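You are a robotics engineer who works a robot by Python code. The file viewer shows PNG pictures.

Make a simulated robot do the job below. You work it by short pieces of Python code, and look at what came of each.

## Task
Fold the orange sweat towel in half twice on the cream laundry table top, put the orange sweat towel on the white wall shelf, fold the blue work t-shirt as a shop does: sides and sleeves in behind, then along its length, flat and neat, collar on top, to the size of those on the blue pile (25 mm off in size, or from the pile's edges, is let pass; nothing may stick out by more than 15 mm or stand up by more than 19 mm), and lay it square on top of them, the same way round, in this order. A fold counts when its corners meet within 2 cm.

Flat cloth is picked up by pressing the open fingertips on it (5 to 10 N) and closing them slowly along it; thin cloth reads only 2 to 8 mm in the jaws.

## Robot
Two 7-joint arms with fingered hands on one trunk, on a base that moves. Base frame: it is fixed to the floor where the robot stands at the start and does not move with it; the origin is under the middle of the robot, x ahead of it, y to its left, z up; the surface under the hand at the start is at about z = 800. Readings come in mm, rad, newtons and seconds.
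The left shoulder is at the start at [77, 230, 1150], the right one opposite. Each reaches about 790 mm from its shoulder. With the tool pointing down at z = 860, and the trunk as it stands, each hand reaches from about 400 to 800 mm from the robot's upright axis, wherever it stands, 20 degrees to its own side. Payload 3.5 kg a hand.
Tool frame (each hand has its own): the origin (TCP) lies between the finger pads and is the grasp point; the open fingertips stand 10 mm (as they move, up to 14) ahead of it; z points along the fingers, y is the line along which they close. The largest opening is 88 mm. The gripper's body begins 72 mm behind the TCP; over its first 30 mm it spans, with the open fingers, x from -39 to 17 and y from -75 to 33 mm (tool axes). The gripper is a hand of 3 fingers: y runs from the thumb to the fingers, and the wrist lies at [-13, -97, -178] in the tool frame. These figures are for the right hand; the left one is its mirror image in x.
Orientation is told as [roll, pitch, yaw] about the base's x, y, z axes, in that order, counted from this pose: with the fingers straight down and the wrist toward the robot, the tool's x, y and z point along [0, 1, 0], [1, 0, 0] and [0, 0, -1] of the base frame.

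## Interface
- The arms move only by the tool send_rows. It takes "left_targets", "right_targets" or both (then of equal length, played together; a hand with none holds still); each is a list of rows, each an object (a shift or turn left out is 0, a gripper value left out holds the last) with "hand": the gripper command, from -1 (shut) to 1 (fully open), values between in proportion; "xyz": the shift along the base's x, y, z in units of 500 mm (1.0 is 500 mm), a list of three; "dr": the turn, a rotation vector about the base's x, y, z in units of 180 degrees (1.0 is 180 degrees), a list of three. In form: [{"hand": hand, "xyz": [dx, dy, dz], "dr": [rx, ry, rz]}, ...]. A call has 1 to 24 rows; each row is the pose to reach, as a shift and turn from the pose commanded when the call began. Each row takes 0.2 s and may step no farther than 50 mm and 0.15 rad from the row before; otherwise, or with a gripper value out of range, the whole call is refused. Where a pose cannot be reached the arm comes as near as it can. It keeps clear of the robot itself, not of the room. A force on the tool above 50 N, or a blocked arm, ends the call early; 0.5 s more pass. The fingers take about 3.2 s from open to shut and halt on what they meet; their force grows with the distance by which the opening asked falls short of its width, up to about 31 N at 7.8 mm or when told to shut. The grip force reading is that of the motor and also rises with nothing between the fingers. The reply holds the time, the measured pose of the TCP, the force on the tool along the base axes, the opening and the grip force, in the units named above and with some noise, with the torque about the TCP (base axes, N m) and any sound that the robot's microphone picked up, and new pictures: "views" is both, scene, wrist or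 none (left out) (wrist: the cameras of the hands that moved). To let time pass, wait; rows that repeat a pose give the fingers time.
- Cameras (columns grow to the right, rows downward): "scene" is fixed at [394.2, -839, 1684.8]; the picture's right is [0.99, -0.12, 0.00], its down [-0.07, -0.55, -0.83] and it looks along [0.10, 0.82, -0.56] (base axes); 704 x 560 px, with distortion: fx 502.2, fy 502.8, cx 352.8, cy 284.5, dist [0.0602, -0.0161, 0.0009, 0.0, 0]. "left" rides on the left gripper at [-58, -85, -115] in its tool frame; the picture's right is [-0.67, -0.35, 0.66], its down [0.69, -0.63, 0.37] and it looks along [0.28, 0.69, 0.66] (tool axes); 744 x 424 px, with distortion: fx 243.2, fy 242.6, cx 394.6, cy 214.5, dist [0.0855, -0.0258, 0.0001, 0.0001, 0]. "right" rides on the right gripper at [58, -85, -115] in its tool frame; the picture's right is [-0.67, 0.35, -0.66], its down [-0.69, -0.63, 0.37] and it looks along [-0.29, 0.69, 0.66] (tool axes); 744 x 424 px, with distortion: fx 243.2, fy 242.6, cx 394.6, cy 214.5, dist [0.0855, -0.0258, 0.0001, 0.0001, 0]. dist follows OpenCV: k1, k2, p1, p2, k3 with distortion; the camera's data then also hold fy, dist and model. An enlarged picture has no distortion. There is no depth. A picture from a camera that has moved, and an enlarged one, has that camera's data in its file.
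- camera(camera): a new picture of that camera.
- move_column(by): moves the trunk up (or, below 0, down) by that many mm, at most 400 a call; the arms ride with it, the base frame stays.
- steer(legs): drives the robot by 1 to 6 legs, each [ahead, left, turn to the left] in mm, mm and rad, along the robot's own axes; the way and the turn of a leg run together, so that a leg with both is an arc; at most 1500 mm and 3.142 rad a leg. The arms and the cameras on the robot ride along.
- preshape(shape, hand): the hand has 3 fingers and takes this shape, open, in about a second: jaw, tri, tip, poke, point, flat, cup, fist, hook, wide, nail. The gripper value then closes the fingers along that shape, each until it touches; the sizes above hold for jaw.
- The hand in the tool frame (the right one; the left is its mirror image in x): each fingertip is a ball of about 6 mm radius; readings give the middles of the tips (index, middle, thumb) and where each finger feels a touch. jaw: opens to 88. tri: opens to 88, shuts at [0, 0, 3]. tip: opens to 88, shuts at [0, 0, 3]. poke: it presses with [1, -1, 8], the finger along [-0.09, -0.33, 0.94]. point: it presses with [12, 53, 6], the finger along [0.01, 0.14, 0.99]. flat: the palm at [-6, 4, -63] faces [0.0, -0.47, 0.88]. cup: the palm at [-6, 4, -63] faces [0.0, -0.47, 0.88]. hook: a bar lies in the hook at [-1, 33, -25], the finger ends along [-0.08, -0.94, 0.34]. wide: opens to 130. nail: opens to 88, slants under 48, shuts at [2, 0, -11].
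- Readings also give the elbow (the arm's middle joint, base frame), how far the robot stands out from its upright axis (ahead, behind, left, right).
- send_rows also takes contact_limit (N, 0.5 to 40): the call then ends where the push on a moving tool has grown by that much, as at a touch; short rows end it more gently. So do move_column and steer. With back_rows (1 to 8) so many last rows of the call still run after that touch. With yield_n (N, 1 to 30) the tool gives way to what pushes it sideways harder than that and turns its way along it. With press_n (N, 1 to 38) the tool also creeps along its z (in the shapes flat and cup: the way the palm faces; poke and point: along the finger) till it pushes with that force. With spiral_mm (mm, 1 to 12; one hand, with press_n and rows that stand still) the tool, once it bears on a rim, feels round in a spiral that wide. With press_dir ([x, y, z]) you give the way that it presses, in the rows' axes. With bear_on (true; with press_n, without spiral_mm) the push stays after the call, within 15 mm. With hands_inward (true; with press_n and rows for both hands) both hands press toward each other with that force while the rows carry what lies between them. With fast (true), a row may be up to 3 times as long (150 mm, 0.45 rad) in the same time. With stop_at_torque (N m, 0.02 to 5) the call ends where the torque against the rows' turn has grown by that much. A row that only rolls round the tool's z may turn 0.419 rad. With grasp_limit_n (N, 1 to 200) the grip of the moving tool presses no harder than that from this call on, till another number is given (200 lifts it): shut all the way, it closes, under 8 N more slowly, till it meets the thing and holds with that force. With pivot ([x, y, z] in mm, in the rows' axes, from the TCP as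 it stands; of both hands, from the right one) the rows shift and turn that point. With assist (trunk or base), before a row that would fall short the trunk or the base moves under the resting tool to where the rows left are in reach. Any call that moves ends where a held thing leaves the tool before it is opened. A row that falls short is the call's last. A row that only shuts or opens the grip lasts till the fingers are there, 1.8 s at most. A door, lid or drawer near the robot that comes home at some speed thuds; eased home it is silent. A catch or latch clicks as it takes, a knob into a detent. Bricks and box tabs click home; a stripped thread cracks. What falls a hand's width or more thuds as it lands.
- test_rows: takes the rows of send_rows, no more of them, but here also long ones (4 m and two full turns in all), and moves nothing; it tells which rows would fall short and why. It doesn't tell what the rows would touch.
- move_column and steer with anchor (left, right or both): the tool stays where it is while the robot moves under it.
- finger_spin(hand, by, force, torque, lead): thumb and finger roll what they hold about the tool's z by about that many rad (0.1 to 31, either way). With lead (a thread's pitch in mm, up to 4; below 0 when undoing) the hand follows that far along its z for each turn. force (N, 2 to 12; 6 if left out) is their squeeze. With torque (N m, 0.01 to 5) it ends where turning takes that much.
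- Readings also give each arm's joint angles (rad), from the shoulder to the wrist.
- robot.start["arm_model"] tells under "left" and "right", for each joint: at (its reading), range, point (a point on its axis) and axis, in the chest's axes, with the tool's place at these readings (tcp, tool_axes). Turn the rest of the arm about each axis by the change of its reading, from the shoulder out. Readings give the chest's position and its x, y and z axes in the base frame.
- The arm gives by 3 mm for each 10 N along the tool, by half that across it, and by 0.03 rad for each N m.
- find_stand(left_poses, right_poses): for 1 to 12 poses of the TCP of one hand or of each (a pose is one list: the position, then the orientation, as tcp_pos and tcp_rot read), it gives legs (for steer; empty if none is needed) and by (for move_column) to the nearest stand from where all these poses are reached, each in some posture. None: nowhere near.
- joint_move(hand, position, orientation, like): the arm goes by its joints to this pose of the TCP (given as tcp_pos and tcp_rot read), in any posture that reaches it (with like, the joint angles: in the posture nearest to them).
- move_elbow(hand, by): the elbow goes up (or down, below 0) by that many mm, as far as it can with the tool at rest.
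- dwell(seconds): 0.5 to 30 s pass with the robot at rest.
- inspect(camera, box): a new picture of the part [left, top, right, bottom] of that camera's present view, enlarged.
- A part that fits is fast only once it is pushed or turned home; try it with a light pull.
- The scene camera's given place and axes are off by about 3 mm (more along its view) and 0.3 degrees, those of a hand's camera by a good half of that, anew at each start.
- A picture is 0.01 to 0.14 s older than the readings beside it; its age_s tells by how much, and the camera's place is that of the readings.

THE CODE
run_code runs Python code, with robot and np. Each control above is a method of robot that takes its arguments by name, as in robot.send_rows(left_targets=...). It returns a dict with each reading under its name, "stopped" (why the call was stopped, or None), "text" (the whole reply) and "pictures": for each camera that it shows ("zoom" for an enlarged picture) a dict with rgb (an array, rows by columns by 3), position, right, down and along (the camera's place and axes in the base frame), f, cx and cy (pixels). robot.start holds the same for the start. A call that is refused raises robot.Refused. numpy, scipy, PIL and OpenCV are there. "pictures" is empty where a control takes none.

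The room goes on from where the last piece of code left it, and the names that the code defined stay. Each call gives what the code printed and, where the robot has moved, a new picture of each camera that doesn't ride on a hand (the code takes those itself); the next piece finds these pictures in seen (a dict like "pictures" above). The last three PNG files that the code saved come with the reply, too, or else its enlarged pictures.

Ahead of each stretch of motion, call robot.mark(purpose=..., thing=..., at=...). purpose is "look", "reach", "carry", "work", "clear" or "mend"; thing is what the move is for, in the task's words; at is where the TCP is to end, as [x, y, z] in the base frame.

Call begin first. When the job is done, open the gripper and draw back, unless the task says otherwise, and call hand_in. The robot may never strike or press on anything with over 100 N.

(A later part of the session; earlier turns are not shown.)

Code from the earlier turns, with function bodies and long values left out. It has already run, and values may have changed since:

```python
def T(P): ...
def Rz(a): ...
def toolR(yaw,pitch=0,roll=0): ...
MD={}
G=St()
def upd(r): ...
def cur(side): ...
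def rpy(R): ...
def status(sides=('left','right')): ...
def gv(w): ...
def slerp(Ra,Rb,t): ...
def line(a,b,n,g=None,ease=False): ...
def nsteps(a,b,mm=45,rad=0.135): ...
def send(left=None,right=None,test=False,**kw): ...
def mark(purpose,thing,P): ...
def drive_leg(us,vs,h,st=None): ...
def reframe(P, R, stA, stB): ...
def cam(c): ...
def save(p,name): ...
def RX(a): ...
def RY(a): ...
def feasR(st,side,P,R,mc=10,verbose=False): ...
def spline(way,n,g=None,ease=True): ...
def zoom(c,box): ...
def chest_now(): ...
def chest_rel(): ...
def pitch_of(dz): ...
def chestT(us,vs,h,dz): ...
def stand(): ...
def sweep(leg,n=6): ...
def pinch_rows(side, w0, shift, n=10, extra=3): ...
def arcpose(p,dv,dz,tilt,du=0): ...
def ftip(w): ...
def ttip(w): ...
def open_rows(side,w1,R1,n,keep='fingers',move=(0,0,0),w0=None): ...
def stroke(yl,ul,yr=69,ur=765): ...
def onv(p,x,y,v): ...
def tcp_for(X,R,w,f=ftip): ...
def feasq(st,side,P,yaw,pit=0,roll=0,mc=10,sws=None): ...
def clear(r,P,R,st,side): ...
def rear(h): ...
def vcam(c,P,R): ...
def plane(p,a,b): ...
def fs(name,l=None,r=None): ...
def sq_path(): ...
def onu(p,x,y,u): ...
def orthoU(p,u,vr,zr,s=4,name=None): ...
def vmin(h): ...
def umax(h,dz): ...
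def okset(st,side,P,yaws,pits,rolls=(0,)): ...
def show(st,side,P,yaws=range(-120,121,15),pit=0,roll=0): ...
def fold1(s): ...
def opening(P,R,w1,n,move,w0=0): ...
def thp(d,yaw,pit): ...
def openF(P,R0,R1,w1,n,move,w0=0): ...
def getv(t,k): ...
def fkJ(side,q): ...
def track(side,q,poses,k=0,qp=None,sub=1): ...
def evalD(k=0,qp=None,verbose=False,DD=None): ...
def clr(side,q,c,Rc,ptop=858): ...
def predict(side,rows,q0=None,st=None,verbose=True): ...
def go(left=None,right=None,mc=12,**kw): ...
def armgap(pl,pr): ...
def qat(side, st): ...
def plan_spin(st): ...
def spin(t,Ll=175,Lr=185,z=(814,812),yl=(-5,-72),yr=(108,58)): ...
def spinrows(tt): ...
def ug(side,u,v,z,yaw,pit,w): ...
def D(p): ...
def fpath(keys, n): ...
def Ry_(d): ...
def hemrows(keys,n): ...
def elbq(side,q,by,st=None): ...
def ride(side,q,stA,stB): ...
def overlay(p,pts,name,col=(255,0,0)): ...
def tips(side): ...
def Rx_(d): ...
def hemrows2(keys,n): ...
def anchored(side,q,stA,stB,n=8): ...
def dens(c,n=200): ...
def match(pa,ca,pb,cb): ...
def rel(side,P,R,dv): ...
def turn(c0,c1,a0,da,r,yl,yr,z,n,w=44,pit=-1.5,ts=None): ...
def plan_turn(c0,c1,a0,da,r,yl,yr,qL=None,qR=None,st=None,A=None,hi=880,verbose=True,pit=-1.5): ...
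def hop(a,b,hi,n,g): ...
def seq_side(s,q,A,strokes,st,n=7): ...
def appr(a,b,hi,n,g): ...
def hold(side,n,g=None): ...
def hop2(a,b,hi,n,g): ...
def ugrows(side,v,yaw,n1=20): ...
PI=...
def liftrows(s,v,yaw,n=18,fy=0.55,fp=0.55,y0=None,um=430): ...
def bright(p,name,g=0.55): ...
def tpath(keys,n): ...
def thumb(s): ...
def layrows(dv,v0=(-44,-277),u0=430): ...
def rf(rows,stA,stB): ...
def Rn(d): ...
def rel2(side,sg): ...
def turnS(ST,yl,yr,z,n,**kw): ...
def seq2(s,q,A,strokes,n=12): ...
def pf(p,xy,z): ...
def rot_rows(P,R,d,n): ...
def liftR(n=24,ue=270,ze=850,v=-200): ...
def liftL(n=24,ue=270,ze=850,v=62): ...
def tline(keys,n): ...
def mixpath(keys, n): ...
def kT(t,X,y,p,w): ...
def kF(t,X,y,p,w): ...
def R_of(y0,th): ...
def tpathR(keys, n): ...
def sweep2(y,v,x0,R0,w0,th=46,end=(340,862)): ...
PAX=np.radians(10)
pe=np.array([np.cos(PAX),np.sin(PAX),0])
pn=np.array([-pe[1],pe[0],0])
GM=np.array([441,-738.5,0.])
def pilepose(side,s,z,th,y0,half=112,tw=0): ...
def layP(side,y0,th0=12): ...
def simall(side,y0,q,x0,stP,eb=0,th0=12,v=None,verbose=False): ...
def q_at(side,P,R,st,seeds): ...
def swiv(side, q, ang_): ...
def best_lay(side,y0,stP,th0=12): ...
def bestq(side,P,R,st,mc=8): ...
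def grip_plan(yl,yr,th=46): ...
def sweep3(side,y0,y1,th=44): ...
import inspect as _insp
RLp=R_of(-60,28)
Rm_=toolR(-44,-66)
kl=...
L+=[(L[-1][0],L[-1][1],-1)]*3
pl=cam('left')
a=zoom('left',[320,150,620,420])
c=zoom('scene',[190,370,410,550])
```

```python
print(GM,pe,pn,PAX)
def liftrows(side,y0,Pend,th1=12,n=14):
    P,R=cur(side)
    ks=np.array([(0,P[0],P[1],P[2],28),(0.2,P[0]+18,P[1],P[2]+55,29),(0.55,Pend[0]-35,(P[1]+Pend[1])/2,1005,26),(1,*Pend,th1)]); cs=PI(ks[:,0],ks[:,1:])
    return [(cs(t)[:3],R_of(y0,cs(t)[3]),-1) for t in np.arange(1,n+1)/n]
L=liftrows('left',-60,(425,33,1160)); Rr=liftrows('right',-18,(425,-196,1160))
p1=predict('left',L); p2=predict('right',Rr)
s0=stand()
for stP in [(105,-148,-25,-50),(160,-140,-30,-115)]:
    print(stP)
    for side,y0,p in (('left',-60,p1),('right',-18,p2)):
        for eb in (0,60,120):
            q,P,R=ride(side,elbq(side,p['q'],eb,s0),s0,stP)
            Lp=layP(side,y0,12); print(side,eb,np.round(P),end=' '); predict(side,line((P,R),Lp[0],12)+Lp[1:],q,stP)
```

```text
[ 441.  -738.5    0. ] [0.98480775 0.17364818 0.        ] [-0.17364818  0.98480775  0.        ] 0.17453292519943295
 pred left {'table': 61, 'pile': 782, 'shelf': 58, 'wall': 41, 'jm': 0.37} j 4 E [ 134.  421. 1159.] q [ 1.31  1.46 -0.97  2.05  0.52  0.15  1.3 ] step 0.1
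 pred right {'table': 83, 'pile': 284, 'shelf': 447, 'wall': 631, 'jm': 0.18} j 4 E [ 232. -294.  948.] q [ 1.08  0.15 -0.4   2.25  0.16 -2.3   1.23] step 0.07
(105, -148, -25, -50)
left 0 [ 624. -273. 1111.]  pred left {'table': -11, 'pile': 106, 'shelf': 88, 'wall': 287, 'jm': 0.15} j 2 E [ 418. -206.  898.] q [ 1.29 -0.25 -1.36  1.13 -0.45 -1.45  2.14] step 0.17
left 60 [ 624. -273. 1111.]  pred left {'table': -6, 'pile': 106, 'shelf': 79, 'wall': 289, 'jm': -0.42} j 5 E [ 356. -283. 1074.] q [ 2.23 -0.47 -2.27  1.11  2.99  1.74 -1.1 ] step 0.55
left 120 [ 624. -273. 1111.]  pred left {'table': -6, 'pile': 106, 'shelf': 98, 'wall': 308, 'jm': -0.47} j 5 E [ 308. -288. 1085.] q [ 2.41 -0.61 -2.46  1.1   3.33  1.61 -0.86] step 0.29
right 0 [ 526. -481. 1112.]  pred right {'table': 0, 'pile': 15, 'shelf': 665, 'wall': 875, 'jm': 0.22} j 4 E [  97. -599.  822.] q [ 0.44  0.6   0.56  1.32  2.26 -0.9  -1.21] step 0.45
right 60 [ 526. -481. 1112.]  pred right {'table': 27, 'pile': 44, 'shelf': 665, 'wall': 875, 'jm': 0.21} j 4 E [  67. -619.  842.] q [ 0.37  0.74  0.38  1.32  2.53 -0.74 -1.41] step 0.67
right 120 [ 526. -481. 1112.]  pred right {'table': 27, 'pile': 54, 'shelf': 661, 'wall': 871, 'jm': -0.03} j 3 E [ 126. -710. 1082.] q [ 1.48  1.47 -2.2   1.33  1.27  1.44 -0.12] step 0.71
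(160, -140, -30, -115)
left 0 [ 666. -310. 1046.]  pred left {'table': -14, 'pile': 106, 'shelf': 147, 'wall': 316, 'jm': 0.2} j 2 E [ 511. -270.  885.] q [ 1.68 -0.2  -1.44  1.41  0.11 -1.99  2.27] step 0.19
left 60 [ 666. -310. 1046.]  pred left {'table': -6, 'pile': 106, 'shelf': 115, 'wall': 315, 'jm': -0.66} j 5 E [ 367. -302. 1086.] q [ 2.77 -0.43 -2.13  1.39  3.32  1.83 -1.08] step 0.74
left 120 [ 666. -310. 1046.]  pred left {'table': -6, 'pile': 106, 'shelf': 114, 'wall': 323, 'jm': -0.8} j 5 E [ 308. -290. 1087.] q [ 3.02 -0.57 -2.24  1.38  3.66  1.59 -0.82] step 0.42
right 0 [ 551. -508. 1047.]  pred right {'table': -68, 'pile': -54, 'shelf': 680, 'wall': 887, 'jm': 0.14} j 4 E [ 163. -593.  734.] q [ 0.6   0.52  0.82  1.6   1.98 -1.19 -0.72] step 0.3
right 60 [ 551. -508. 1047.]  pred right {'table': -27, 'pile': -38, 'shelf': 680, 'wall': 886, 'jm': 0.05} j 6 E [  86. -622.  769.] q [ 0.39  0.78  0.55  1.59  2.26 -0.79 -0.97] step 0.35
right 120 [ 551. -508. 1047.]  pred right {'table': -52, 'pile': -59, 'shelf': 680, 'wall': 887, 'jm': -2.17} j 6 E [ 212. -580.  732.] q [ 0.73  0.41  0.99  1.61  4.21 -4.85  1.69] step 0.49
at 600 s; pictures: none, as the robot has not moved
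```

```python
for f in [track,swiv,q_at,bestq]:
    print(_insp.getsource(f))
for s in ('left','right'): print(s,np.round(MD[s]['lo'],2),np.round(MD[s]['hi'],2))
def scan(side,P,R,st,seeds,rng=np.arange(-3.0,3.01,0.25)):
    c,Rc=chestT(*st); out=[]
    for q in q_at(side,P,R,st,seeds):
        for a_ in rng:
            q1=swiv(side,q,a_); x=clr(side,q1,c,Rc)
            if x['jm']>0.05: out.append((q1,x))
    return out
stP=(105,-148,-25,-50)
for side,y0 in (('left',-60),('right',-18)):
    Lp=layP(side,y0,12)
    for k in (0,10,16):
        print(side,k,np.round(Lp[k][0]))
        for q1,x in scan(side,*Lp[k],stP,[np.array([1.4,0.5,-0.8,1.2,1.5,-0.9,0.8])]):
            print('   ',np.round(q1,2),'E',np.round(x['E']),'tb',int(min(x['table'],x['pile'])),'jm',round(x['jm'],2),x['j'])
```

```text
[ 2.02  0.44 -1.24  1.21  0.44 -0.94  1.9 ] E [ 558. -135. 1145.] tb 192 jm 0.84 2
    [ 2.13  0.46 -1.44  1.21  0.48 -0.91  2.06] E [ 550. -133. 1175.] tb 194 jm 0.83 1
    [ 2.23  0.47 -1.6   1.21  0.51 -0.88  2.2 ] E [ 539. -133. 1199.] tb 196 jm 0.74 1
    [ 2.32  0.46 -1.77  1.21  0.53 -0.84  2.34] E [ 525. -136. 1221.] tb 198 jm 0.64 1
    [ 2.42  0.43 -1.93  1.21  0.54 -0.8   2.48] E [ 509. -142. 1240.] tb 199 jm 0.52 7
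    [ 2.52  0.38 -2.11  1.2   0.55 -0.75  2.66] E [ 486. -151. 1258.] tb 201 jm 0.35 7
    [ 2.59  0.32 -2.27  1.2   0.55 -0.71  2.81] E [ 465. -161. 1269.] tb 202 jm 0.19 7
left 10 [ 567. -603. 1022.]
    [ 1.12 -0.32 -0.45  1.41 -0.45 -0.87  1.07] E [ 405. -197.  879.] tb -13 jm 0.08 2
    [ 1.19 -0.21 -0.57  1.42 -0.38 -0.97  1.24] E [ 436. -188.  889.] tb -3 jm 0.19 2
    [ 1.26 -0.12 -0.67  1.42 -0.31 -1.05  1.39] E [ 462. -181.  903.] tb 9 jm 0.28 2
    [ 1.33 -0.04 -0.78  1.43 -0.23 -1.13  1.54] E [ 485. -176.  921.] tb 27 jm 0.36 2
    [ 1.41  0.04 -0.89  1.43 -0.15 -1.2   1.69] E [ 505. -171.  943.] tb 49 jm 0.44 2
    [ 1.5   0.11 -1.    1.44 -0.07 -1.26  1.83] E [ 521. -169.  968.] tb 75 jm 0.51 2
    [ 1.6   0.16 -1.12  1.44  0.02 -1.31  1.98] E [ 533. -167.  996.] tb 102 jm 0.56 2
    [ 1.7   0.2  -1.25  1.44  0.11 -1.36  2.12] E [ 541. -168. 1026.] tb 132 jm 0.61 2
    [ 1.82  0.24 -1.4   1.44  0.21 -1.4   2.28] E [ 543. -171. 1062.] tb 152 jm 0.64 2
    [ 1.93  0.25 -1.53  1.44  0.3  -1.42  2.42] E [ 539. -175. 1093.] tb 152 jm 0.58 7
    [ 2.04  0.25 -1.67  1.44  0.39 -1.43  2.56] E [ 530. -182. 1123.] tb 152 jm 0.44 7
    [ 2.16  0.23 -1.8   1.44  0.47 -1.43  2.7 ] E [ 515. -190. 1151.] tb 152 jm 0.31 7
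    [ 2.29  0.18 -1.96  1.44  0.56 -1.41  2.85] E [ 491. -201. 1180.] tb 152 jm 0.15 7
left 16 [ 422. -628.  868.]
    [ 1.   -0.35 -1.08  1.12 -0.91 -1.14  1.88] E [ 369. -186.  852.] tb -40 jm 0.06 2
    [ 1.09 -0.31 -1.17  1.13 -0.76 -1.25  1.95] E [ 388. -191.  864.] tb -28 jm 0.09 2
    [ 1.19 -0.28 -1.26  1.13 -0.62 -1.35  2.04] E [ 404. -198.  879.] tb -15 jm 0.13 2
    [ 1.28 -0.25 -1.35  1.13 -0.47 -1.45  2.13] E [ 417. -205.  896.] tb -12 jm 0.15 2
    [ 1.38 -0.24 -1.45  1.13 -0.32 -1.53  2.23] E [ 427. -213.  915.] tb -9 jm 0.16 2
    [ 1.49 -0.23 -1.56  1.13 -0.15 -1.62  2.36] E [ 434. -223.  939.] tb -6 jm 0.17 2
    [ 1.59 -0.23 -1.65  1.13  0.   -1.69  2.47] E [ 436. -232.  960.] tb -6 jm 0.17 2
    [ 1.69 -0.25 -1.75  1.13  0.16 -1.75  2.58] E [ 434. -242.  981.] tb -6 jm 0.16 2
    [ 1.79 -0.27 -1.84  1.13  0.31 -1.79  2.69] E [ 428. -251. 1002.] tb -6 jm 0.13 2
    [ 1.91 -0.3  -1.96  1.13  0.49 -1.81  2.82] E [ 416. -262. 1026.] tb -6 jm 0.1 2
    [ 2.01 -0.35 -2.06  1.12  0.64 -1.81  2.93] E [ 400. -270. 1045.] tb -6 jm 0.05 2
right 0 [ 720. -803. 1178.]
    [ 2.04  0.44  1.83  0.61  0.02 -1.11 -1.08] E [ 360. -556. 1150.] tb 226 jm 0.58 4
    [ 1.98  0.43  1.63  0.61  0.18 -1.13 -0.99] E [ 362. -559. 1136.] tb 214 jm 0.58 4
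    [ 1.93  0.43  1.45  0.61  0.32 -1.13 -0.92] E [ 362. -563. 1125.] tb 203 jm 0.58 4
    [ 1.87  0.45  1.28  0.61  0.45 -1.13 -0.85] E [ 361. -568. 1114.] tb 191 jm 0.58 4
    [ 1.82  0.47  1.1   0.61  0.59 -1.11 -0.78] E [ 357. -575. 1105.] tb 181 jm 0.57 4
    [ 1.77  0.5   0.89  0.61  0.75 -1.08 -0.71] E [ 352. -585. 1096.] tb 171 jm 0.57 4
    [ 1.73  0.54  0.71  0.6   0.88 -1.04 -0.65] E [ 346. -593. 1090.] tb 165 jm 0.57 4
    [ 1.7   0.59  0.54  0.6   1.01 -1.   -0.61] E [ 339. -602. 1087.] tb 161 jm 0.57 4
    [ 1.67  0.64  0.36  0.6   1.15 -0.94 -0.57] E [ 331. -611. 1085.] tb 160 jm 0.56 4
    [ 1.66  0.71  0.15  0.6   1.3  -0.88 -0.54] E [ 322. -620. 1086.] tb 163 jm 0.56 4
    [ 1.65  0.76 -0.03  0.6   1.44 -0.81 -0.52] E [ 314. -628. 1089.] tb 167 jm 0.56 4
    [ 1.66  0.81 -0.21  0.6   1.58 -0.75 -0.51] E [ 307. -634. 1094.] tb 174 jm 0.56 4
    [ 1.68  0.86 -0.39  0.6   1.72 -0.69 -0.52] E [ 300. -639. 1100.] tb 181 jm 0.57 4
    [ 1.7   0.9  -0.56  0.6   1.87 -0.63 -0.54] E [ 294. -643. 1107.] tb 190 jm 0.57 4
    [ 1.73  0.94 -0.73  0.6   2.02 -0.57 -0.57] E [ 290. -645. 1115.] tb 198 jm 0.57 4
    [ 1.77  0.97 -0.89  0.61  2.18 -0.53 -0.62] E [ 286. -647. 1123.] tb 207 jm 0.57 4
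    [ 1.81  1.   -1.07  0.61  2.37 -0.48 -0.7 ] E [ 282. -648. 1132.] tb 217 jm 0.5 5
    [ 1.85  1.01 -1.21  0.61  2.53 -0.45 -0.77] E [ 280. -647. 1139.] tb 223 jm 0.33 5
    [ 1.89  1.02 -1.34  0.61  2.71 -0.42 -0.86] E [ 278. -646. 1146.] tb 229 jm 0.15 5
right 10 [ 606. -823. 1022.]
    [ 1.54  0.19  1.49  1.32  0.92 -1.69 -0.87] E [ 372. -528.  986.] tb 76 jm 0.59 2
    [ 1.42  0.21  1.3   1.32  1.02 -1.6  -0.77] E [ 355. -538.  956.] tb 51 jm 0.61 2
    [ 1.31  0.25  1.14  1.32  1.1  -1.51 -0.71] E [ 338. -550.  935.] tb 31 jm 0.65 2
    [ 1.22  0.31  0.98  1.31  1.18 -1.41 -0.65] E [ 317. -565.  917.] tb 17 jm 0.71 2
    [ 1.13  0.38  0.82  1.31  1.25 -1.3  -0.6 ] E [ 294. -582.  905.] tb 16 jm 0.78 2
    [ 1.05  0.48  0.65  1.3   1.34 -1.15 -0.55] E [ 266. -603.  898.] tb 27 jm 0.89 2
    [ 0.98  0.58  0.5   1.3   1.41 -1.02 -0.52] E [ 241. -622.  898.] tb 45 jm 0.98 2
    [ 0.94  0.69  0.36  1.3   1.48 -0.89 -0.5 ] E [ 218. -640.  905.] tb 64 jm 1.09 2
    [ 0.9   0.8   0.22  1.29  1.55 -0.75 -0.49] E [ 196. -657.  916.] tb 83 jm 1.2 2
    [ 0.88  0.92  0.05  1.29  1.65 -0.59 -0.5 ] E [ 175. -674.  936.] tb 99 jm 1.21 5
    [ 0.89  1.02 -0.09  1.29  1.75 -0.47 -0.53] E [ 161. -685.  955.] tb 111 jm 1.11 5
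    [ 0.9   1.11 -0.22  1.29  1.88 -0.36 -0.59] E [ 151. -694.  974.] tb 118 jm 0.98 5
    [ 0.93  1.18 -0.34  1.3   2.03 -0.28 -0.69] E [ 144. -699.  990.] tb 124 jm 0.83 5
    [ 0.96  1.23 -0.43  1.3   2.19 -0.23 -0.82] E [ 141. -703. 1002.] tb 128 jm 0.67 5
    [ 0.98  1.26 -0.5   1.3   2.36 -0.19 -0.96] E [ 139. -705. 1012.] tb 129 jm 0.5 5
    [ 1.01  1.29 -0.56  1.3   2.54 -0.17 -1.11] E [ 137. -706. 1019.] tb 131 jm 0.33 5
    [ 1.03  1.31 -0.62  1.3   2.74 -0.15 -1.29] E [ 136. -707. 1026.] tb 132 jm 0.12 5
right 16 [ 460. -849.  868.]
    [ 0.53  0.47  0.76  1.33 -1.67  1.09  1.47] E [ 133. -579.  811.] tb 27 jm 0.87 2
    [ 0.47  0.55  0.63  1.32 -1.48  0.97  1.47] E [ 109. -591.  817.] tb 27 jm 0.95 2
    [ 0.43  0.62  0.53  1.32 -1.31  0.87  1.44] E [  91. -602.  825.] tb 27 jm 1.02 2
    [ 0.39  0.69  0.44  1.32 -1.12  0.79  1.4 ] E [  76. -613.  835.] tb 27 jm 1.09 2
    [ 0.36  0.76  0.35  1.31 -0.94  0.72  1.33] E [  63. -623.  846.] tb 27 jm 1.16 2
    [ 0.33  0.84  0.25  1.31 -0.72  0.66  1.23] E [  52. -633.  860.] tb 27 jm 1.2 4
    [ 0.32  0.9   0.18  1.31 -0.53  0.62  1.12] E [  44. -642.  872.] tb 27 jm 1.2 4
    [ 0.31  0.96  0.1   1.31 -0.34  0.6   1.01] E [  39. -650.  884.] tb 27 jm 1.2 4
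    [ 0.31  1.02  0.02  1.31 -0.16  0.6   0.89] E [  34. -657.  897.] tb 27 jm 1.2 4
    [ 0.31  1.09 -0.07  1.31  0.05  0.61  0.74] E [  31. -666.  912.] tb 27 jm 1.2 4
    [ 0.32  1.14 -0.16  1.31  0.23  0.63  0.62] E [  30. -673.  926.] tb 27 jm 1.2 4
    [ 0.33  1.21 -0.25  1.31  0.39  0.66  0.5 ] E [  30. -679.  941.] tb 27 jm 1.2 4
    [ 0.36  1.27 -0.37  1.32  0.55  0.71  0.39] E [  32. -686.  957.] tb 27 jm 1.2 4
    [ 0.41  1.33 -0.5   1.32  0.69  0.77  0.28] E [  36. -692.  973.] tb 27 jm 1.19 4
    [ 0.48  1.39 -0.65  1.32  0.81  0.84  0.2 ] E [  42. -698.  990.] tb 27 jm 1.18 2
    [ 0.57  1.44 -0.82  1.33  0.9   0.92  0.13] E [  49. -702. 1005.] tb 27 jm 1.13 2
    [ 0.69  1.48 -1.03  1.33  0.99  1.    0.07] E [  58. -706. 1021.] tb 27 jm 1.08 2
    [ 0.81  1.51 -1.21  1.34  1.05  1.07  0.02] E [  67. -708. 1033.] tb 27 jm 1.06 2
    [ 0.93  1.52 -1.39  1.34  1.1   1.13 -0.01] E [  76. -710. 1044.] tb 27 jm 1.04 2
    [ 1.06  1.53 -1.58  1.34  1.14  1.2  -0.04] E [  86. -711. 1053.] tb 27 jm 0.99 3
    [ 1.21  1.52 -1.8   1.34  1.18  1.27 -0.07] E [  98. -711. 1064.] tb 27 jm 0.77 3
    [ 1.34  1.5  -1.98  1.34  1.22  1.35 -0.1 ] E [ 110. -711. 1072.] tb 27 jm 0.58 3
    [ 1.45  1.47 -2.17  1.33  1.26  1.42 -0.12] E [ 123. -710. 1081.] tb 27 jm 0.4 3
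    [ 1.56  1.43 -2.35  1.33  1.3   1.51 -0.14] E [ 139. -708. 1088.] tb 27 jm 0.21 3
at 600 s; pictures: none, as the robot has not moved
```

```python
for s in ('left','right'): print(s,np.round(MD[s]['lo'],2),np.round(MD[s]['hi'],2))
def layP2(side,y0,th0=12,th1=12,half=113):
    ks=np.array([(0,264,1178,th0),(0.15,262,1148,th0),(0.3,236,1128,th0),(0.45,205,1092,th0),(0.7,120,990,(th0+th1)/2),(1,0,868,th1)]); cs=PI(ks[:,0],ks[:,1:])
    return [pilepose(side,*cs(t),y0,half) for t in np.arange(0,17)/16]
def drive_clr(side,q,sts):
    out=[]
    for A,B in zip(sts[:-1],sts[1:]):
        for t in np.linspace(0,1,7):
            c,Rc=chestT(*(np.array(A)*(1-t)+np.array(B)*t)); x=clr(side,q,c,Rc); out.append((x['shelf'],x['wall'],x['table']))
    return np.round(np.min(out,0))
s0=stand()
for dv,uu in ((-100,450),(-160,450),(-160,500)):
    print('dv',dv,'u',uu)
    for side,y0,p,v0 in (('left',-60,p1,33),('right',-18,p2,-196)):
        a_=(np.array([425,v0,1160.]),R_of(y0,12)); b_=(np.array([uu,v0+dv,1180.]),R_of(y0,12))
        pp=predict(side,line(a_,b_,6),p['q'],s0)
        print('   drive',drive_clr(side,pp['q'],[s0,(20,-85,0,-2),(105,-148,-25,-2)]))
        for stP in [(105,-148,-25,-2),(105,-148,-25,-50)]:
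            q,P,R=ride(side,pp['q'],s0,(*stP[:3],-2)); q=anchored(side,q,(*stP[:3],-2),stP)
            Lp=layP2(side,y0); print('   ',stP[3],np.round(P),end=' '); predict(side,line((P,R),Lp[0],12)+Lp[1:],q,stP)
```

```text
left [-1.15 -0.4  -2.57  0.03 -2.86 -2.86 -3.  ] [2.97 2.57 2.57 2.51 2.86 2.86 3.  ]
right [-1.15 -0.4  -2.57  0.03 -2.86 -2.86 -3.  ] [2.97 2.57 2.57 2.51 2.86 2.86 3.  ]
dv -100 u 450
 pred left {'table': 274, 'pile': 737, 'shelf': 62, 'wall': 57, 'jm': 0.47} j 4 E [ 214.  358. 1148.] q [ 1.49  1.15 -1.01  1.95  0.58 -0.14  1.35] step 0.05
   drive [-57. 112. 242.]
    -2 [ 606. -370. 1180.]  pred left {'table': 9, 'pile': 108, 'shelf': 163, 'wall': 373, 'jm': 0.06} j 2 E [ 367. -190.  931.] q [ 1.07 -0.34 -1.25  0.92 -0.66 -1.23  2.27] step 0.13
    -50 [ 606. -370. 1180.]  pred left {'table': 5, 'pile': 108, 'shelf': 164, 'wall': 374, 'jm': 0.17} j 2 E [ 427. -208.  908.] q [ 1.34 -0.23 -1.36  1.19 -0.26 -1.51  2.27] step 0.12
 pred right {'table': 85, 'pile': 219, 'shelf': 460, 'wall': 650, 'jm': 0.22} j 4 E [ 234. -371.  954.] q [ 1.03  0.37 -0.14  2.29  0.38 -2.15  1.1 ] step 0.05
   drive [530. 734.  61.]
    -2 [ 509. -577. 1180.]  pred right {'table': 50, 'pile': 72, 'shelf': 720, 'wall': 872, 'jm': 0.22} j 4 E [  76. -614.  902.] q [ 0.41  0.72  0.32  1.16  2.25 -0.8  -1.3 ] step 0.68
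    -50 [ 509. -577. 1180.]  pred right {'table': 45, 'pile': 28, 'shelf': 725, 'wall': 882, 'jm': 0.27} j 4 E [  87. -614.  836.] q [ 0.43  0.68  0.52  1.4   1.96 -0.9  -0.93] step 0.37
dv -160 u 450
 pred left {'table': 247, 'pile': 684, 'shelf': 60, 'wall': 62, 'jm': 0.47} j 4 E [ 249.  313. 1131.] q [ 1.51  0.95 -0.98  1.9   0.57 -0.31  1.36] step 0.09
   drive [-37. 157. 238.]
    -2 [ 580. -424. 1180.]  pred left {'table': 9, 'pile': 108, 'shelf': 217, 'wall': 426, 'jm': 0.06} j 2 E [ 366. -189.  930.] q [ 1.06 -0.34 -1.24  0.92 -0.68 -1.22  2.27] step 0.12
    -50 [ 580. -424. 1180.]  pred left {'table': 4, 'pile': 108, 'shelf': 221, 'wall': 429, 'jm': 0.17} j 2 E [ 424. -206.  902.] q [ 1.31 -0.24 -1.33  1.19 -0.3  -1.49  2.24] step 0.1
 pred right {'table': 84, 'pile': 189, 'shelf': 470, 'wall': 660, 'jm': 0.18} j 4 E [ 216. -417.  950.] q [ 0.95  0.5   0.02  2.32  0.51 -2.04  1.03] step 0.08
   drive [590. 792.  57.]
    -2 [ 483. -632. 1180.]  pred right {'table': 50, 'pile': 73, 'shelf': 720, 'wall': 872, 'jm': 0.21} j 4 E [  81. -610.  898.] q [ 0.42  0.69  0.36  1.16  2.19 -0.83 -1.26] step 0.64
    -50 [ 483. -632. 1180.]  pred right {'table': 46, 'pile': 28, 'shelf': 725, 'wall': 882, 'jm': 0.26} j 4 E [  92. -611.  833.] q [ 0.44  0.66  0.55  1.4   1.94 -0.93 -0.92] step 0.35
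dv -160 u 500
 pred left {'table': 266, 'pile': 676, 'shelf': 54, 'wall': 65, 'jm': 0.5} j 4 E [ 258.  295. 1152.] q [ 1.62  0.92 -1.12  1.67  0.55 -0.11  1.33] step 0.09
   drive [-28. 175. 244.]
    -2 [ 626. -445. 1180.]  pred left {'table': 9, 'pile': 108, 'shelf': 232, 'wall': 442, 'jm': 0.06} j 2 E [ 366. -189.  930.] q [ 1.06 -0.35 -1.24  0.92 -0.68 -1.22  2.26] step 0.12
    -50 [ 626. -445. 1180.]  pred left {'table': 5, 'pile': 108, 'shelf': 233, 'wall': 443, 'jm': 0.17} j 2 E [ 427. -208.  907.] q [ 1.33 -0.23 -1.35  1.19 -0.26 -1.51  2.27] step 0.1
 pred right {'table': 85, 'pile': 180, 'shelf': 467, 'wall': 660, 'jm': 0.26} j 4 E [ 221. -437.  971.] q [ 0.99  0.59 -0.06  2.13  0.45 -1.86  1.07] step 0.09
   drive [587. 792.  78.]
    -2 [ 529. -653. 1180.]  pred right {'table': 50, 'pile': 73, 'shelf': 720, 'wall': 872, 'jm': 0.21} j 4 E [  75. -615.  903.] q [ 0.4   0.72  0.31  1.16  2.26 -0.79 -1.3 ] step 0.62
    -50 [ 529. -653. 1180.]  pred right {'table': 50, 'pile': 48, 'shelf': 725, 'wall': 882, 'jm': 0.43} j 4 E [  79. -619.  841.] q [ 0.41  0.72  0.48  1.4   2.   -0.85 -0.96] step 0.34
at 600 s; pictures: none, as the robot has not moved
```

```python
CAM={'left':(np.array([-58,-85,-115.]),np.array([[-0.67,-0.35,0.66],[0.69,-0.63,0.37],[0.28,0.69,0.66]])),
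     'right':(np.array([58,-85,-115.]),np.array([[-0.67,0.35,-0.66],[-0.69,-0.63,0.37],[-0.29,0.69,0.66]]))}
P,R=cur('left'); print(P+R@CAM['left'][0], T(pl['position']))
def vis(side,P,R,pts):
    o=P+R@CAM[side][0]; A=CAM[side][1]@R.T; c=(np.array(pts,float)-o)@A.T
    x=c[:,0]/c[:,2]; y=c[:,1]/c[:,2]; r2=x*x+y*y; f=1+0.0855*r2-0.0258*r2*r2
    return [(int(394+243*a*k),int(214+243*b*k)) if z>0 and r<3.3 else None for a,b,k,z,r in zip(x,y,f,c[:,2],r2)]
PCS=[(395,-607,854),(447,-877,854),(708,-556,854),(755,-822,854)]
for s_,z_ in ((264,1178),(150,1178),(264,1150),(120,990),(60,930),(0,868)):
  for th in (12,35,55):
    print(s_,z_,th,[vis(sd,*pilepose(sd,s_,z_,th,y0),PCS) for sd,y0 in (('left',-60),('right',-18))])
```

```text
[189.66250827 122.89660673 851.07834409] [189.14020361 123.61554667 851.1       ]
264 1178 12 [[None, None, None, (712, 442)], [None, None, None, None]]
264 1178 35 [[None, None, (474, 641), (572, 399)], [None, None, None, (99, 419)]]
264 1178 55 [[None, None, (382, 520), (494, 352)], [None, None, None, (184, 305)]]
150 1178 12 [[None, None, None, (599, 427)], [None, None, None, (62, 459)]]
150 1178 35 [[None, None, (387, 539), (496, 367)], [None, None, None, (168, 313)]]
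150 1178 55 [[None, (655, 455), (327, 431), (441, 318)], [None, None, (11, 73), (238, 237)]]
264 1150 12 [[None, None, None, (695, 418)], [None, None, None, None]]
264 1150 35 [[None, None, (467, 625), (568, 381)], [None, None, None, (119, 407)]]
264 1150 55 [[None, None, (380, 506), (495, 341)], [None, None, None, (196, 302)]]
120 990 12 [[None, (830, 222), (371, 457), (497, 304)], [None, None, None, (237, 288)]]
120 990 35 [[None, (759, 298), (322, 373), (454, 268)], [None, None, (18, -8), (289, 227)]]
120 990 55 [[None, (674, 324), (293, 312), (429, 234)], [None, (139, 566), (105, -66), (332, 189)]]
60 930 12 [[(685, 484), (680, 195), (325, 389), (452, 280)], [None, (361, 568), (11, 13), (276, 232)]]
60 930 35 [[(595, 534), (649, 234), (288, 314), (421, 238)], [None, (288, 503), (118, -52), (328, 184)]]
60 930 55 [[(516, 519), (612, 253), (263, 252), (406, 199)], [None, (267, 432), (197, -117), (375, 150)]]
0 868 12 [[(408, 294), (567, 178), (293, 343), (417, 261)], [None, (400, 315), (103, -8), (303, 192)]]
0 868 35 [[(409, 312), (564, 185), (260, 266), (394, 212)], [None, (388, 315), (201, -79), (360, 148)]]
0 868 55 [[(404, 322), (559, 191), (236, 197), (384, 165)], [None, (379, 311), (279, -160), (415, 114)]]
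at 600 s; pictures: none, as the robot has not moved
```

```python
L=liftrows('left',-60,(440,27,1150),n=15); Rr=liftrows('right',-18,(440,-201,1142),n=15)
mark('carry','blue work t-shirt',L[-1][0])
ok=go(left=L,right=Rr,mc=25)
pl=cam('left'); bright(pl,'l.png',0.7); pr=cam('right'); bright(pr,'r.png',0.7)
c=zoom('scene',[170,210,450,520]); save(c,'c.png')
```

```text
pred left {'table': 61, 'pile': 781, 'shelf': 53, 'wall': 44, 'jm': 0.39} j 4 E [ 147.  414. 1151.] q [ 1.32  1.4  -1.    1.99  0.5   0.16  1.28] step 0.11
 pred right {'table': 82, 'pile': 265, 'shelf': 447, 'wall': 631, 'jm': 0.2} j 4 E [ 228. -316.  942.] q [ 1.04  0.22 -0.42  2.23  0.15 -2.23  1.27] step 0.07
every row is in reach
t 604.1 stopped None stand [-97.6 -78.1   0.1  -2. ]
  left [ 440.3   27.8 1149.8] rpy [-19.1 -56.3 -43.2] F [ 0.5 -0.5  0.2] w 7.5 gf 11.8 el [ 146.  415. 1152.] q [ 1.32  1.41 -0.99  2.    0.52  0.15  1.27]
  right [ 440.3 -201.  1141.6] rpy [ -6.1 -52.4 -12.9] F [ 0.3 -1.2 -0.9] w 7.5 gf 12.1 el [ 227. -314.  940.] q [ 1.03  0.21 -0.42  2.24  0.14 -2.23  1.26]
at 605 s; pictures: scene, l.png, r.png, c.png
```

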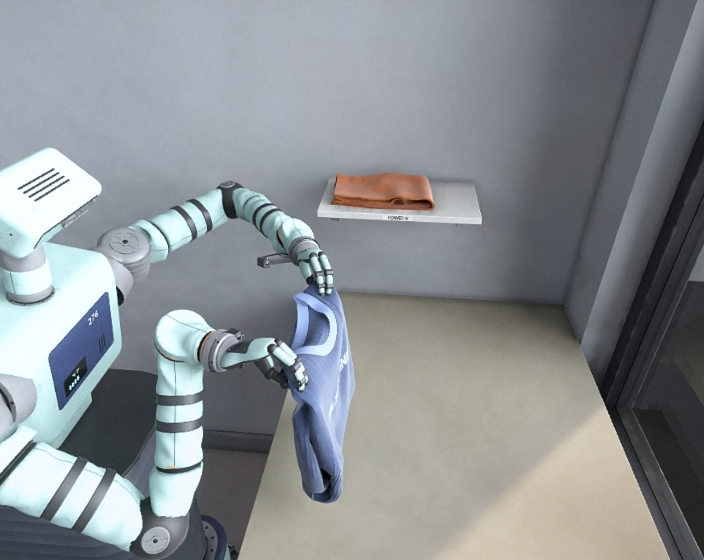

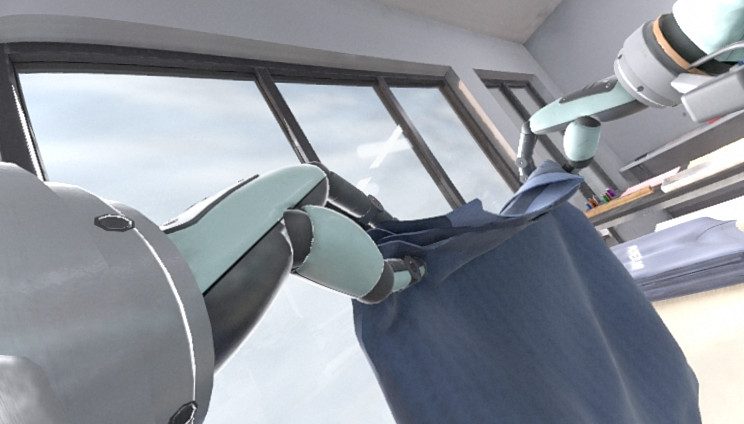

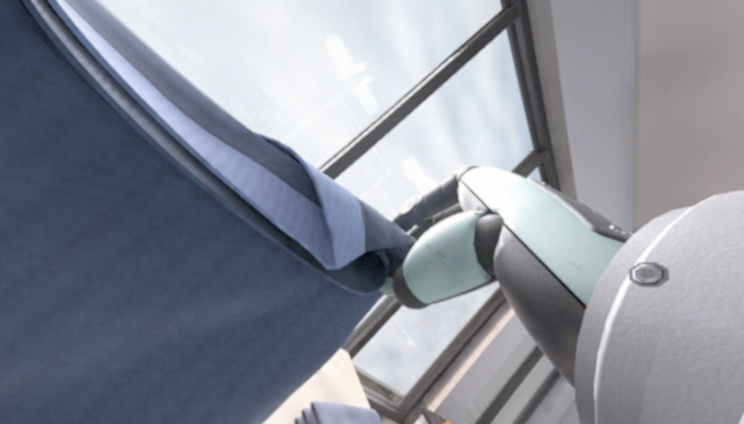

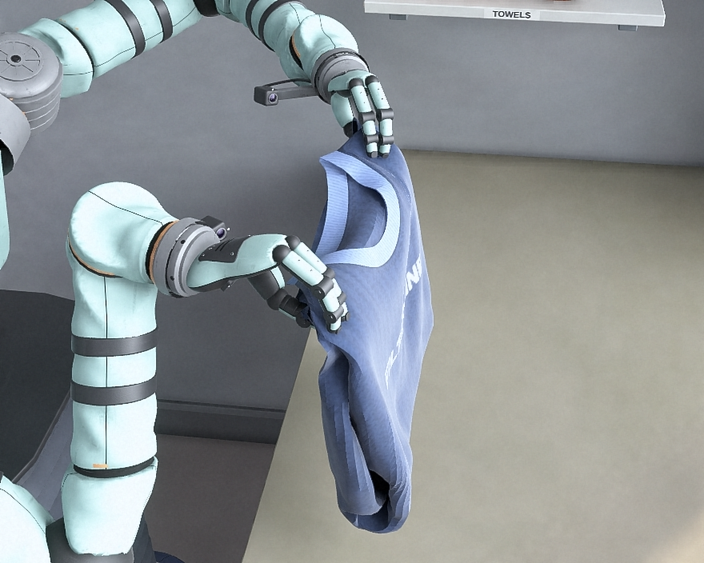

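```python
print('right bottom',[np.round(onv(c,385,532,v)) for v in (-215,-230)])
print('left bottom',[np.round(onv(c,433,325,v)) for v in (45,60)])
a=zoom('left',[590,180,744,330]); overlay(a,PCS+[(x,y,801) for x,y,z in PCS],'a.png')
b=zoom('right',[240,330,440,424]); overlay(b,PCS+[(x,y,801) for x,y,z in PCS],'b.png')
d=zoom('scene',[270,370,380,520]); bright(d,'d.png',0.7)
```

```text
right bottom [array([ 477., -215.,  882.]), array([ 480., -230.,  905.])]
left bottom [array([497.,  45., 897.]), array([495.,  60., 882.])]
at 605 s; pictures: a.png, b.png, d.png
```

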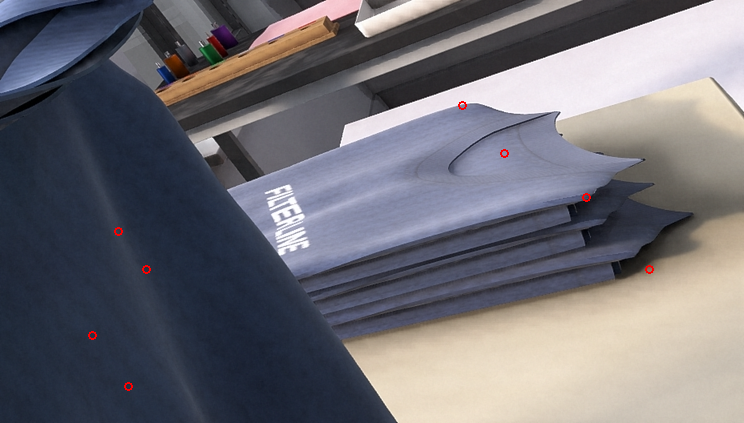

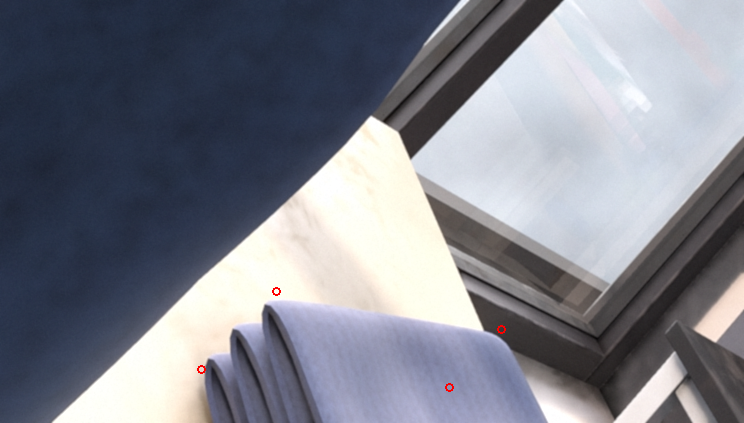

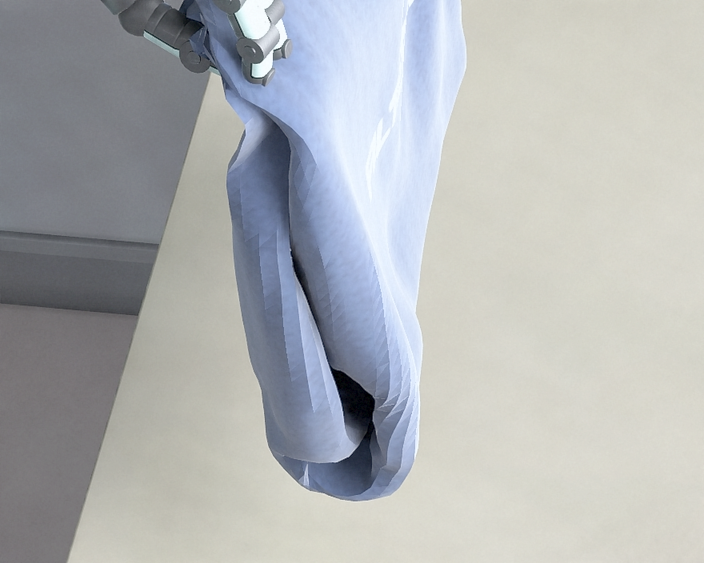

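```python
for nm,p,pts in (('L cam right edge',pl,[(572,205),(610,245),(650,305),(680,345),(697,378),(698,420)]),('L cam left edge',pl,[(353,302),(362,340),(378,385),(393,423)]),('R cam right edge',pr,[(380,297),(343,347),(300,390),(262,423)])):
    for x,y in pts: print(nm,(x,y),[np.round(onu(p,x,y,u)) for u in (445,460,475)])
```

```text
L cam right edge (572, 205) [array([ 445., -249., 1101.]), array([ 460., -292., 1095.]), array([ 475., -335., 1090.])]
L cam right edge (610, 245) [array([ 445., -262., 1036.]), array([ 460., -307., 1023.]), array([ 475., -351., 1010.])]
L cam right edge (650, 305) [array([ 445., -241.,  967.]), array([ 460., -283.,  946.]), array([ 475., -325.,  924.])]
L cam right edge (680, 345) [array([ 445., -237.,  922.]), array([ 460., -278.,  895.]), array([ 475., -320.,  868.])]
L cam right edge (697, 378) [array([ 445., -219.,  897.]), array([ 460., -259.,  867.]), array([ 475., -298.,  838.])]
L cam right edge (698, 420) [array([ 445., -165.,  896.]), array([ 460., -199.,  867.]), array([ 475., -232.,  837.])]
L cam left edge (353, 302) [array([ 445.,   68., 1145.]), array([ 460.,   62., 1145.]), array([ 475.,   56., 1144.])]
L cam left edge (362, 340) [array([ 445.,   73., 1128.]), array([ 460.,   68., 1125.]), array([ 475.,   62., 1122.])]
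L cam left edge (378, 385) [array([ 445.,   76., 1107.]), array([ 460.,   71., 1102.]), array([ 475.,   65., 1097.])]
L cam left edge (393, 423) [array([ 445.,   77., 1092.]), array([ 460.,   72., 1085.]), array([ 475.,   67., 1078.])]
R cam right edge (380, 297) [array([ 445., -225., 1123.]), array([ 460., -240., 1121.]), array([ 475., -255., 1119.])]
R cam right edge (343, 347) [array([ 445., -233., 1084.]), array([ 460., -249., 1077.]), array([ 475., -265., 1071.])]
R cam right edge (300, 390) [array([ 445., -232., 1050.]), array([ 460., -247., 1040.]), array([ 475., -263., 1029.])]
R cam right edge (262, 423) [array([ 445., -228., 1026.]), array([ 460., -243., 1012.]), array([ 475., -258.,  998.])]
at 605 s; pictures: none, as the robot has not moved
```

```python
s0=stand(); stD=(105,-148,-25,-2); stP=(105,-148,-25,-50)
Y0={'left':-60,'right':-18}; DZ={'left':8,'right':0}
car={}; SW={}
for sd in ('left','right'):
    Pp,Rp=pilepose(sd,215,1192+DZ[sd],12,Y0[sd],114.5)
    car[sd]=reframe(Pp,Rp,stD,s0); print(sd,np.round(Pp),np.round(car[sd][0]))
# rigid swing about the grips' midpoint
PL,RL=cur('left'); PR,RR=cur('right'); m0=(PL+PR)/2; m1=(car['left'][0]+car['right'][0])/2
n=16
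for sd,(P,R) in (('left',(PL,RL)),('right',(PR,RR))):
    rows=[]
    for i in range(1,n+1):
        t=i/n; e=3*t*t-2*t**3; Q=Rz(np.radians(35)*e); Q1=Rz(np.radians(35))
        off=(P-m0)*(1-e)+Q1.T@(car[sd][0]-m1)*e
        rows.append((m0+(m1-m0)*e+Q@off,slerp(R,car[sd][1],e),-1))
    SW[sd]=rows; pp=predict(sd,rows)
    print('   drive',drive_clr(sd,pp['q'],[s0,(20,-85,0,-2),stD]))
send(left=SW['left'],right=SW['right'],test=True)
print(drive_leg(20,-85,0), drive_leg(105,-148,-25,(20,-85,0,-2)))
```

```text
left [ 633. -588. 1200.] [ 567. -254. 1200.]
right [ 673. -814. 1192.] [ 699. -441. 1192.]
 pred left {'table': 200, 'pile': 516, 'shelf': 54, 'wall': 56, 'jm': 0.51} j 4 E [ 283.   92. 1116.] q [ 1.69  0.19 -0.85  1.22  0.23 -1.05  1.62] step 0.15
   drive [172. 321. 220.]
 pred right {'table': 83, 'pile': 177, 'shelf': 451, 'wall': 643, 'jm': 0.28} j 4 E [ 245. -473. 1117.] q [ 1.4   0.91 -0.3   0.79  1.74 -0.68 -0.51] step 0.28
   drive [642. 790. 221.]
every row is in reach
[117.63855083390298, -6.987110606703097, -0.0008928027592628451] [97.39160253272804, -43.4531647495153, -0.4363323129985824]
at 605 s; pictures: scene
```

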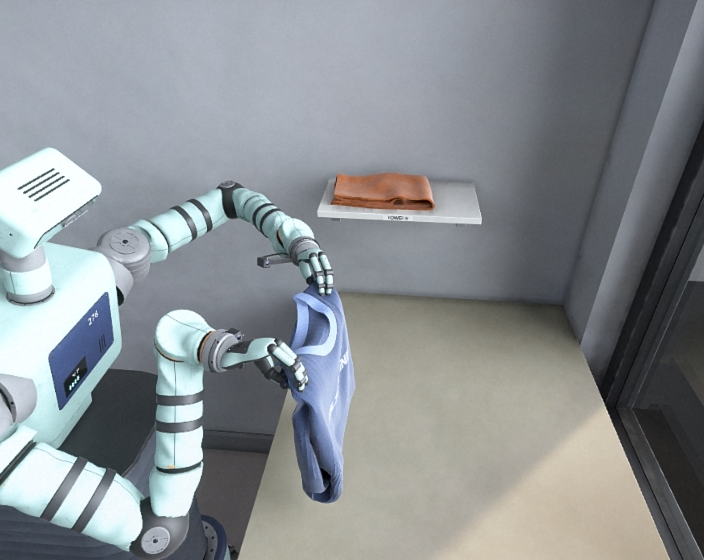

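```python
n=20
for sd,(P,R) in (('left',(PL,RL)),('right',(PR,RR))):
    rows=[]
    for i in range(1,n+1):
        t=i/n; e=3*t*t-2*t**3; Q=Rz(np.radians(35)*e); Q1=Rz(np.radians(35))
        off=(P-m0)*(1-e)+Q1.T@(car[sd][0]-m1)*e
        rows.append((m0+(m1-m0)*e+Q@off,slerp(R,car[sd][1],e),-1))
    SW[sd]=rows
mark('carry','blue work t-shirt',SW['left'][-1][0])
ok=go(left=SW['left'],right=SW['right'],mc=25)
for sd in ('left','right'): print(drive_clr(sd,np.array(G.last[sd+'_joint angles']),[stand(),(20,-85,0,-2),stD]))
pl=cam('left'); bright(pl,'l.png',0.7); pr=cam('right'); bright(pr,'r.png',0.7)
c=zoom('scene',[280,300,560,560]); save(c,'c.png')
```

```text
pred left {'table': 201, 'pile': 516, 'shelf': 54, 'wall': 55, 'jm': 0.51} j 4 E [ 283.   93. 1116.] q [ 1.69  0.19 -0.85  1.22  0.23 -1.05  1.63] step 0.12
 pred right {'table': 83, 'pile': 177, 'shelf': 450, 'wall': 642, 'jm': 0.28} j 4 E [ 246. -472. 1115.] q [ 1.4   0.91 -0.28  0.78  1.72 -0.69 -0.51] step 0.22
every row is in reach
t 609.8 stopped None stand [-97.6 -78.1   0.1  -2. ]
  left [ 566.5 -254.  1200.6] rpy [-18.7 -56.3  -9. ] F [ 1.  -0.8 -0.1] w 7.5 gf 11.9 el [ 283.   97. 1118.] q [ 1.69  0.21 -0.86  1.24  0.24 -1.05  1.63]
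  right [ 698.2 -441.  1191.8] rpy [ -6.1 -52.3  22.3] F [ 0.8 -1.6  0.7] w 7.5 gf 11.4 el [ 244. -473. 1114.] q [ 1.39  0.9  -0.27  0.81  1.69 -0.69 -0.48]
[168. 321. 222.]
[642. 790. 218.]
at 610 s; pictures: scene, l.png, r.png, c.png
```

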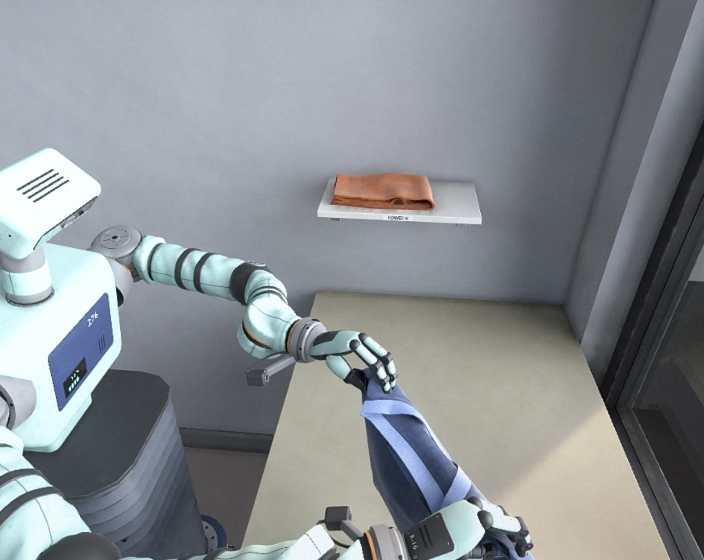

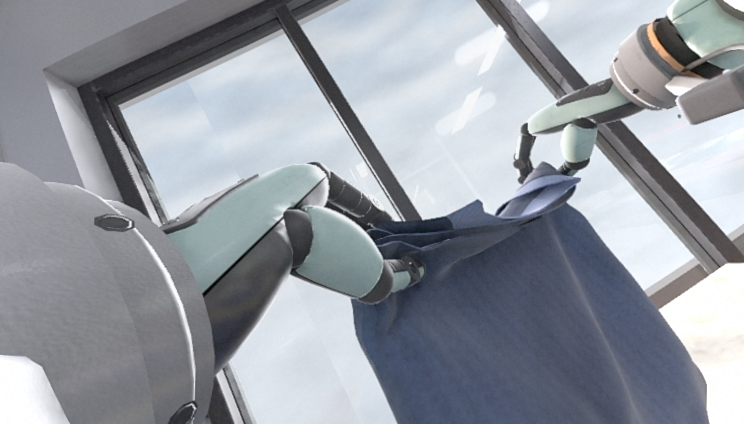

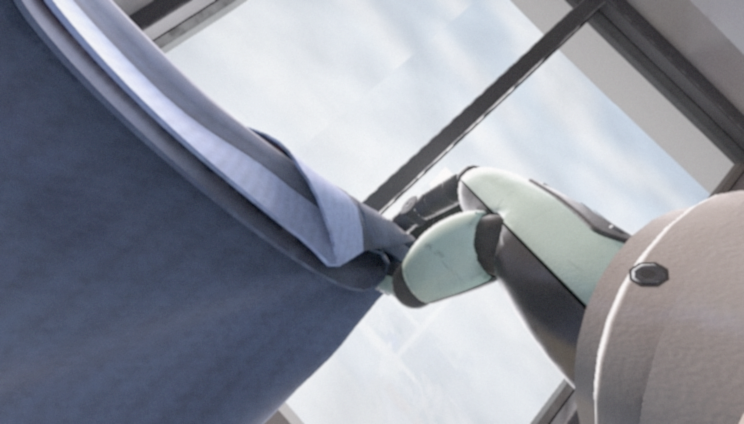

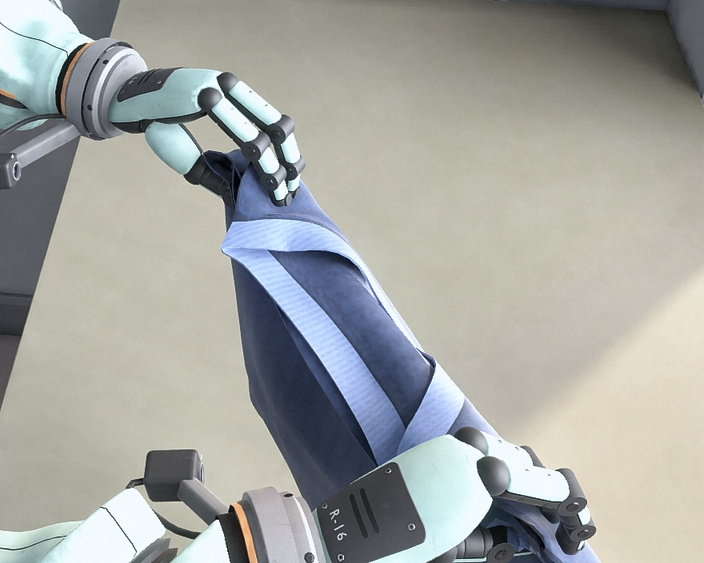

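```python
legs=[drive_leg(20,-85,0), drive_leg(103,-145,-25,(20,-85,0,-2))]
mark('carry','blue work t-shirt',np.array([633,-588,1200.]))
r=upd(robot.steer(legs=legs)); print(r['stopped']); print(r['text'][:400]); status(['left','right'])
pl=cam('left'); bright(pl,'l.png',0.7); pr=cam('right'); bright(pr,'r.png',0.7)
```

```text
None
time_s: 613.7
left_tcp_pos: [479.4, -712.0, 1200.5]
left_tcp_rot: [-0.328, -0.986, -0.815]
left_force: [0.1, -1.3, 0.0]
left_torque: [-0.04, -0.22, -0.27]
left_grip_width: 7.5
left_gripper_force: 12.3
left_shape: jaw
left_fingertips: [[-3.8, 8.6, 3.0], [8.7, 6.7, 2.6], [-1.7, -9.6, 2.1]]
left_joint angles: [1.684, 0.209, -0.857, 1.248, 0.232, -1.061, 1.635]
left_elbow: [474.0, -262.0, 1117.0]
righ
t 613.7 stopped None stand [ 105.  -144.8  -25.3   -2. ]
  left [ 627.3 -585.9 1200.5] rpy [-18.8 -56.5 -33.7] F [ 0.4 -1.2  0. ] w 7.5 gf 12.3 el [ 521. -149. 1117.] q [ 1.68  0.21 -0.86  1.25  0.23 -1.06  1.64]
  right [ 666.3 -811.9 1191.8] rpy [ -6.1 -52.3  -3. ] F [-0.2 -0.6  0. ] w 7.5 gf 12.0 el [ 242. -646. 1114.] q [ 1.39  0.9  -0.27  0.81  1.69 -0.69 -0.48]
at 614 s; pictures: scene, l.png, r.png
```

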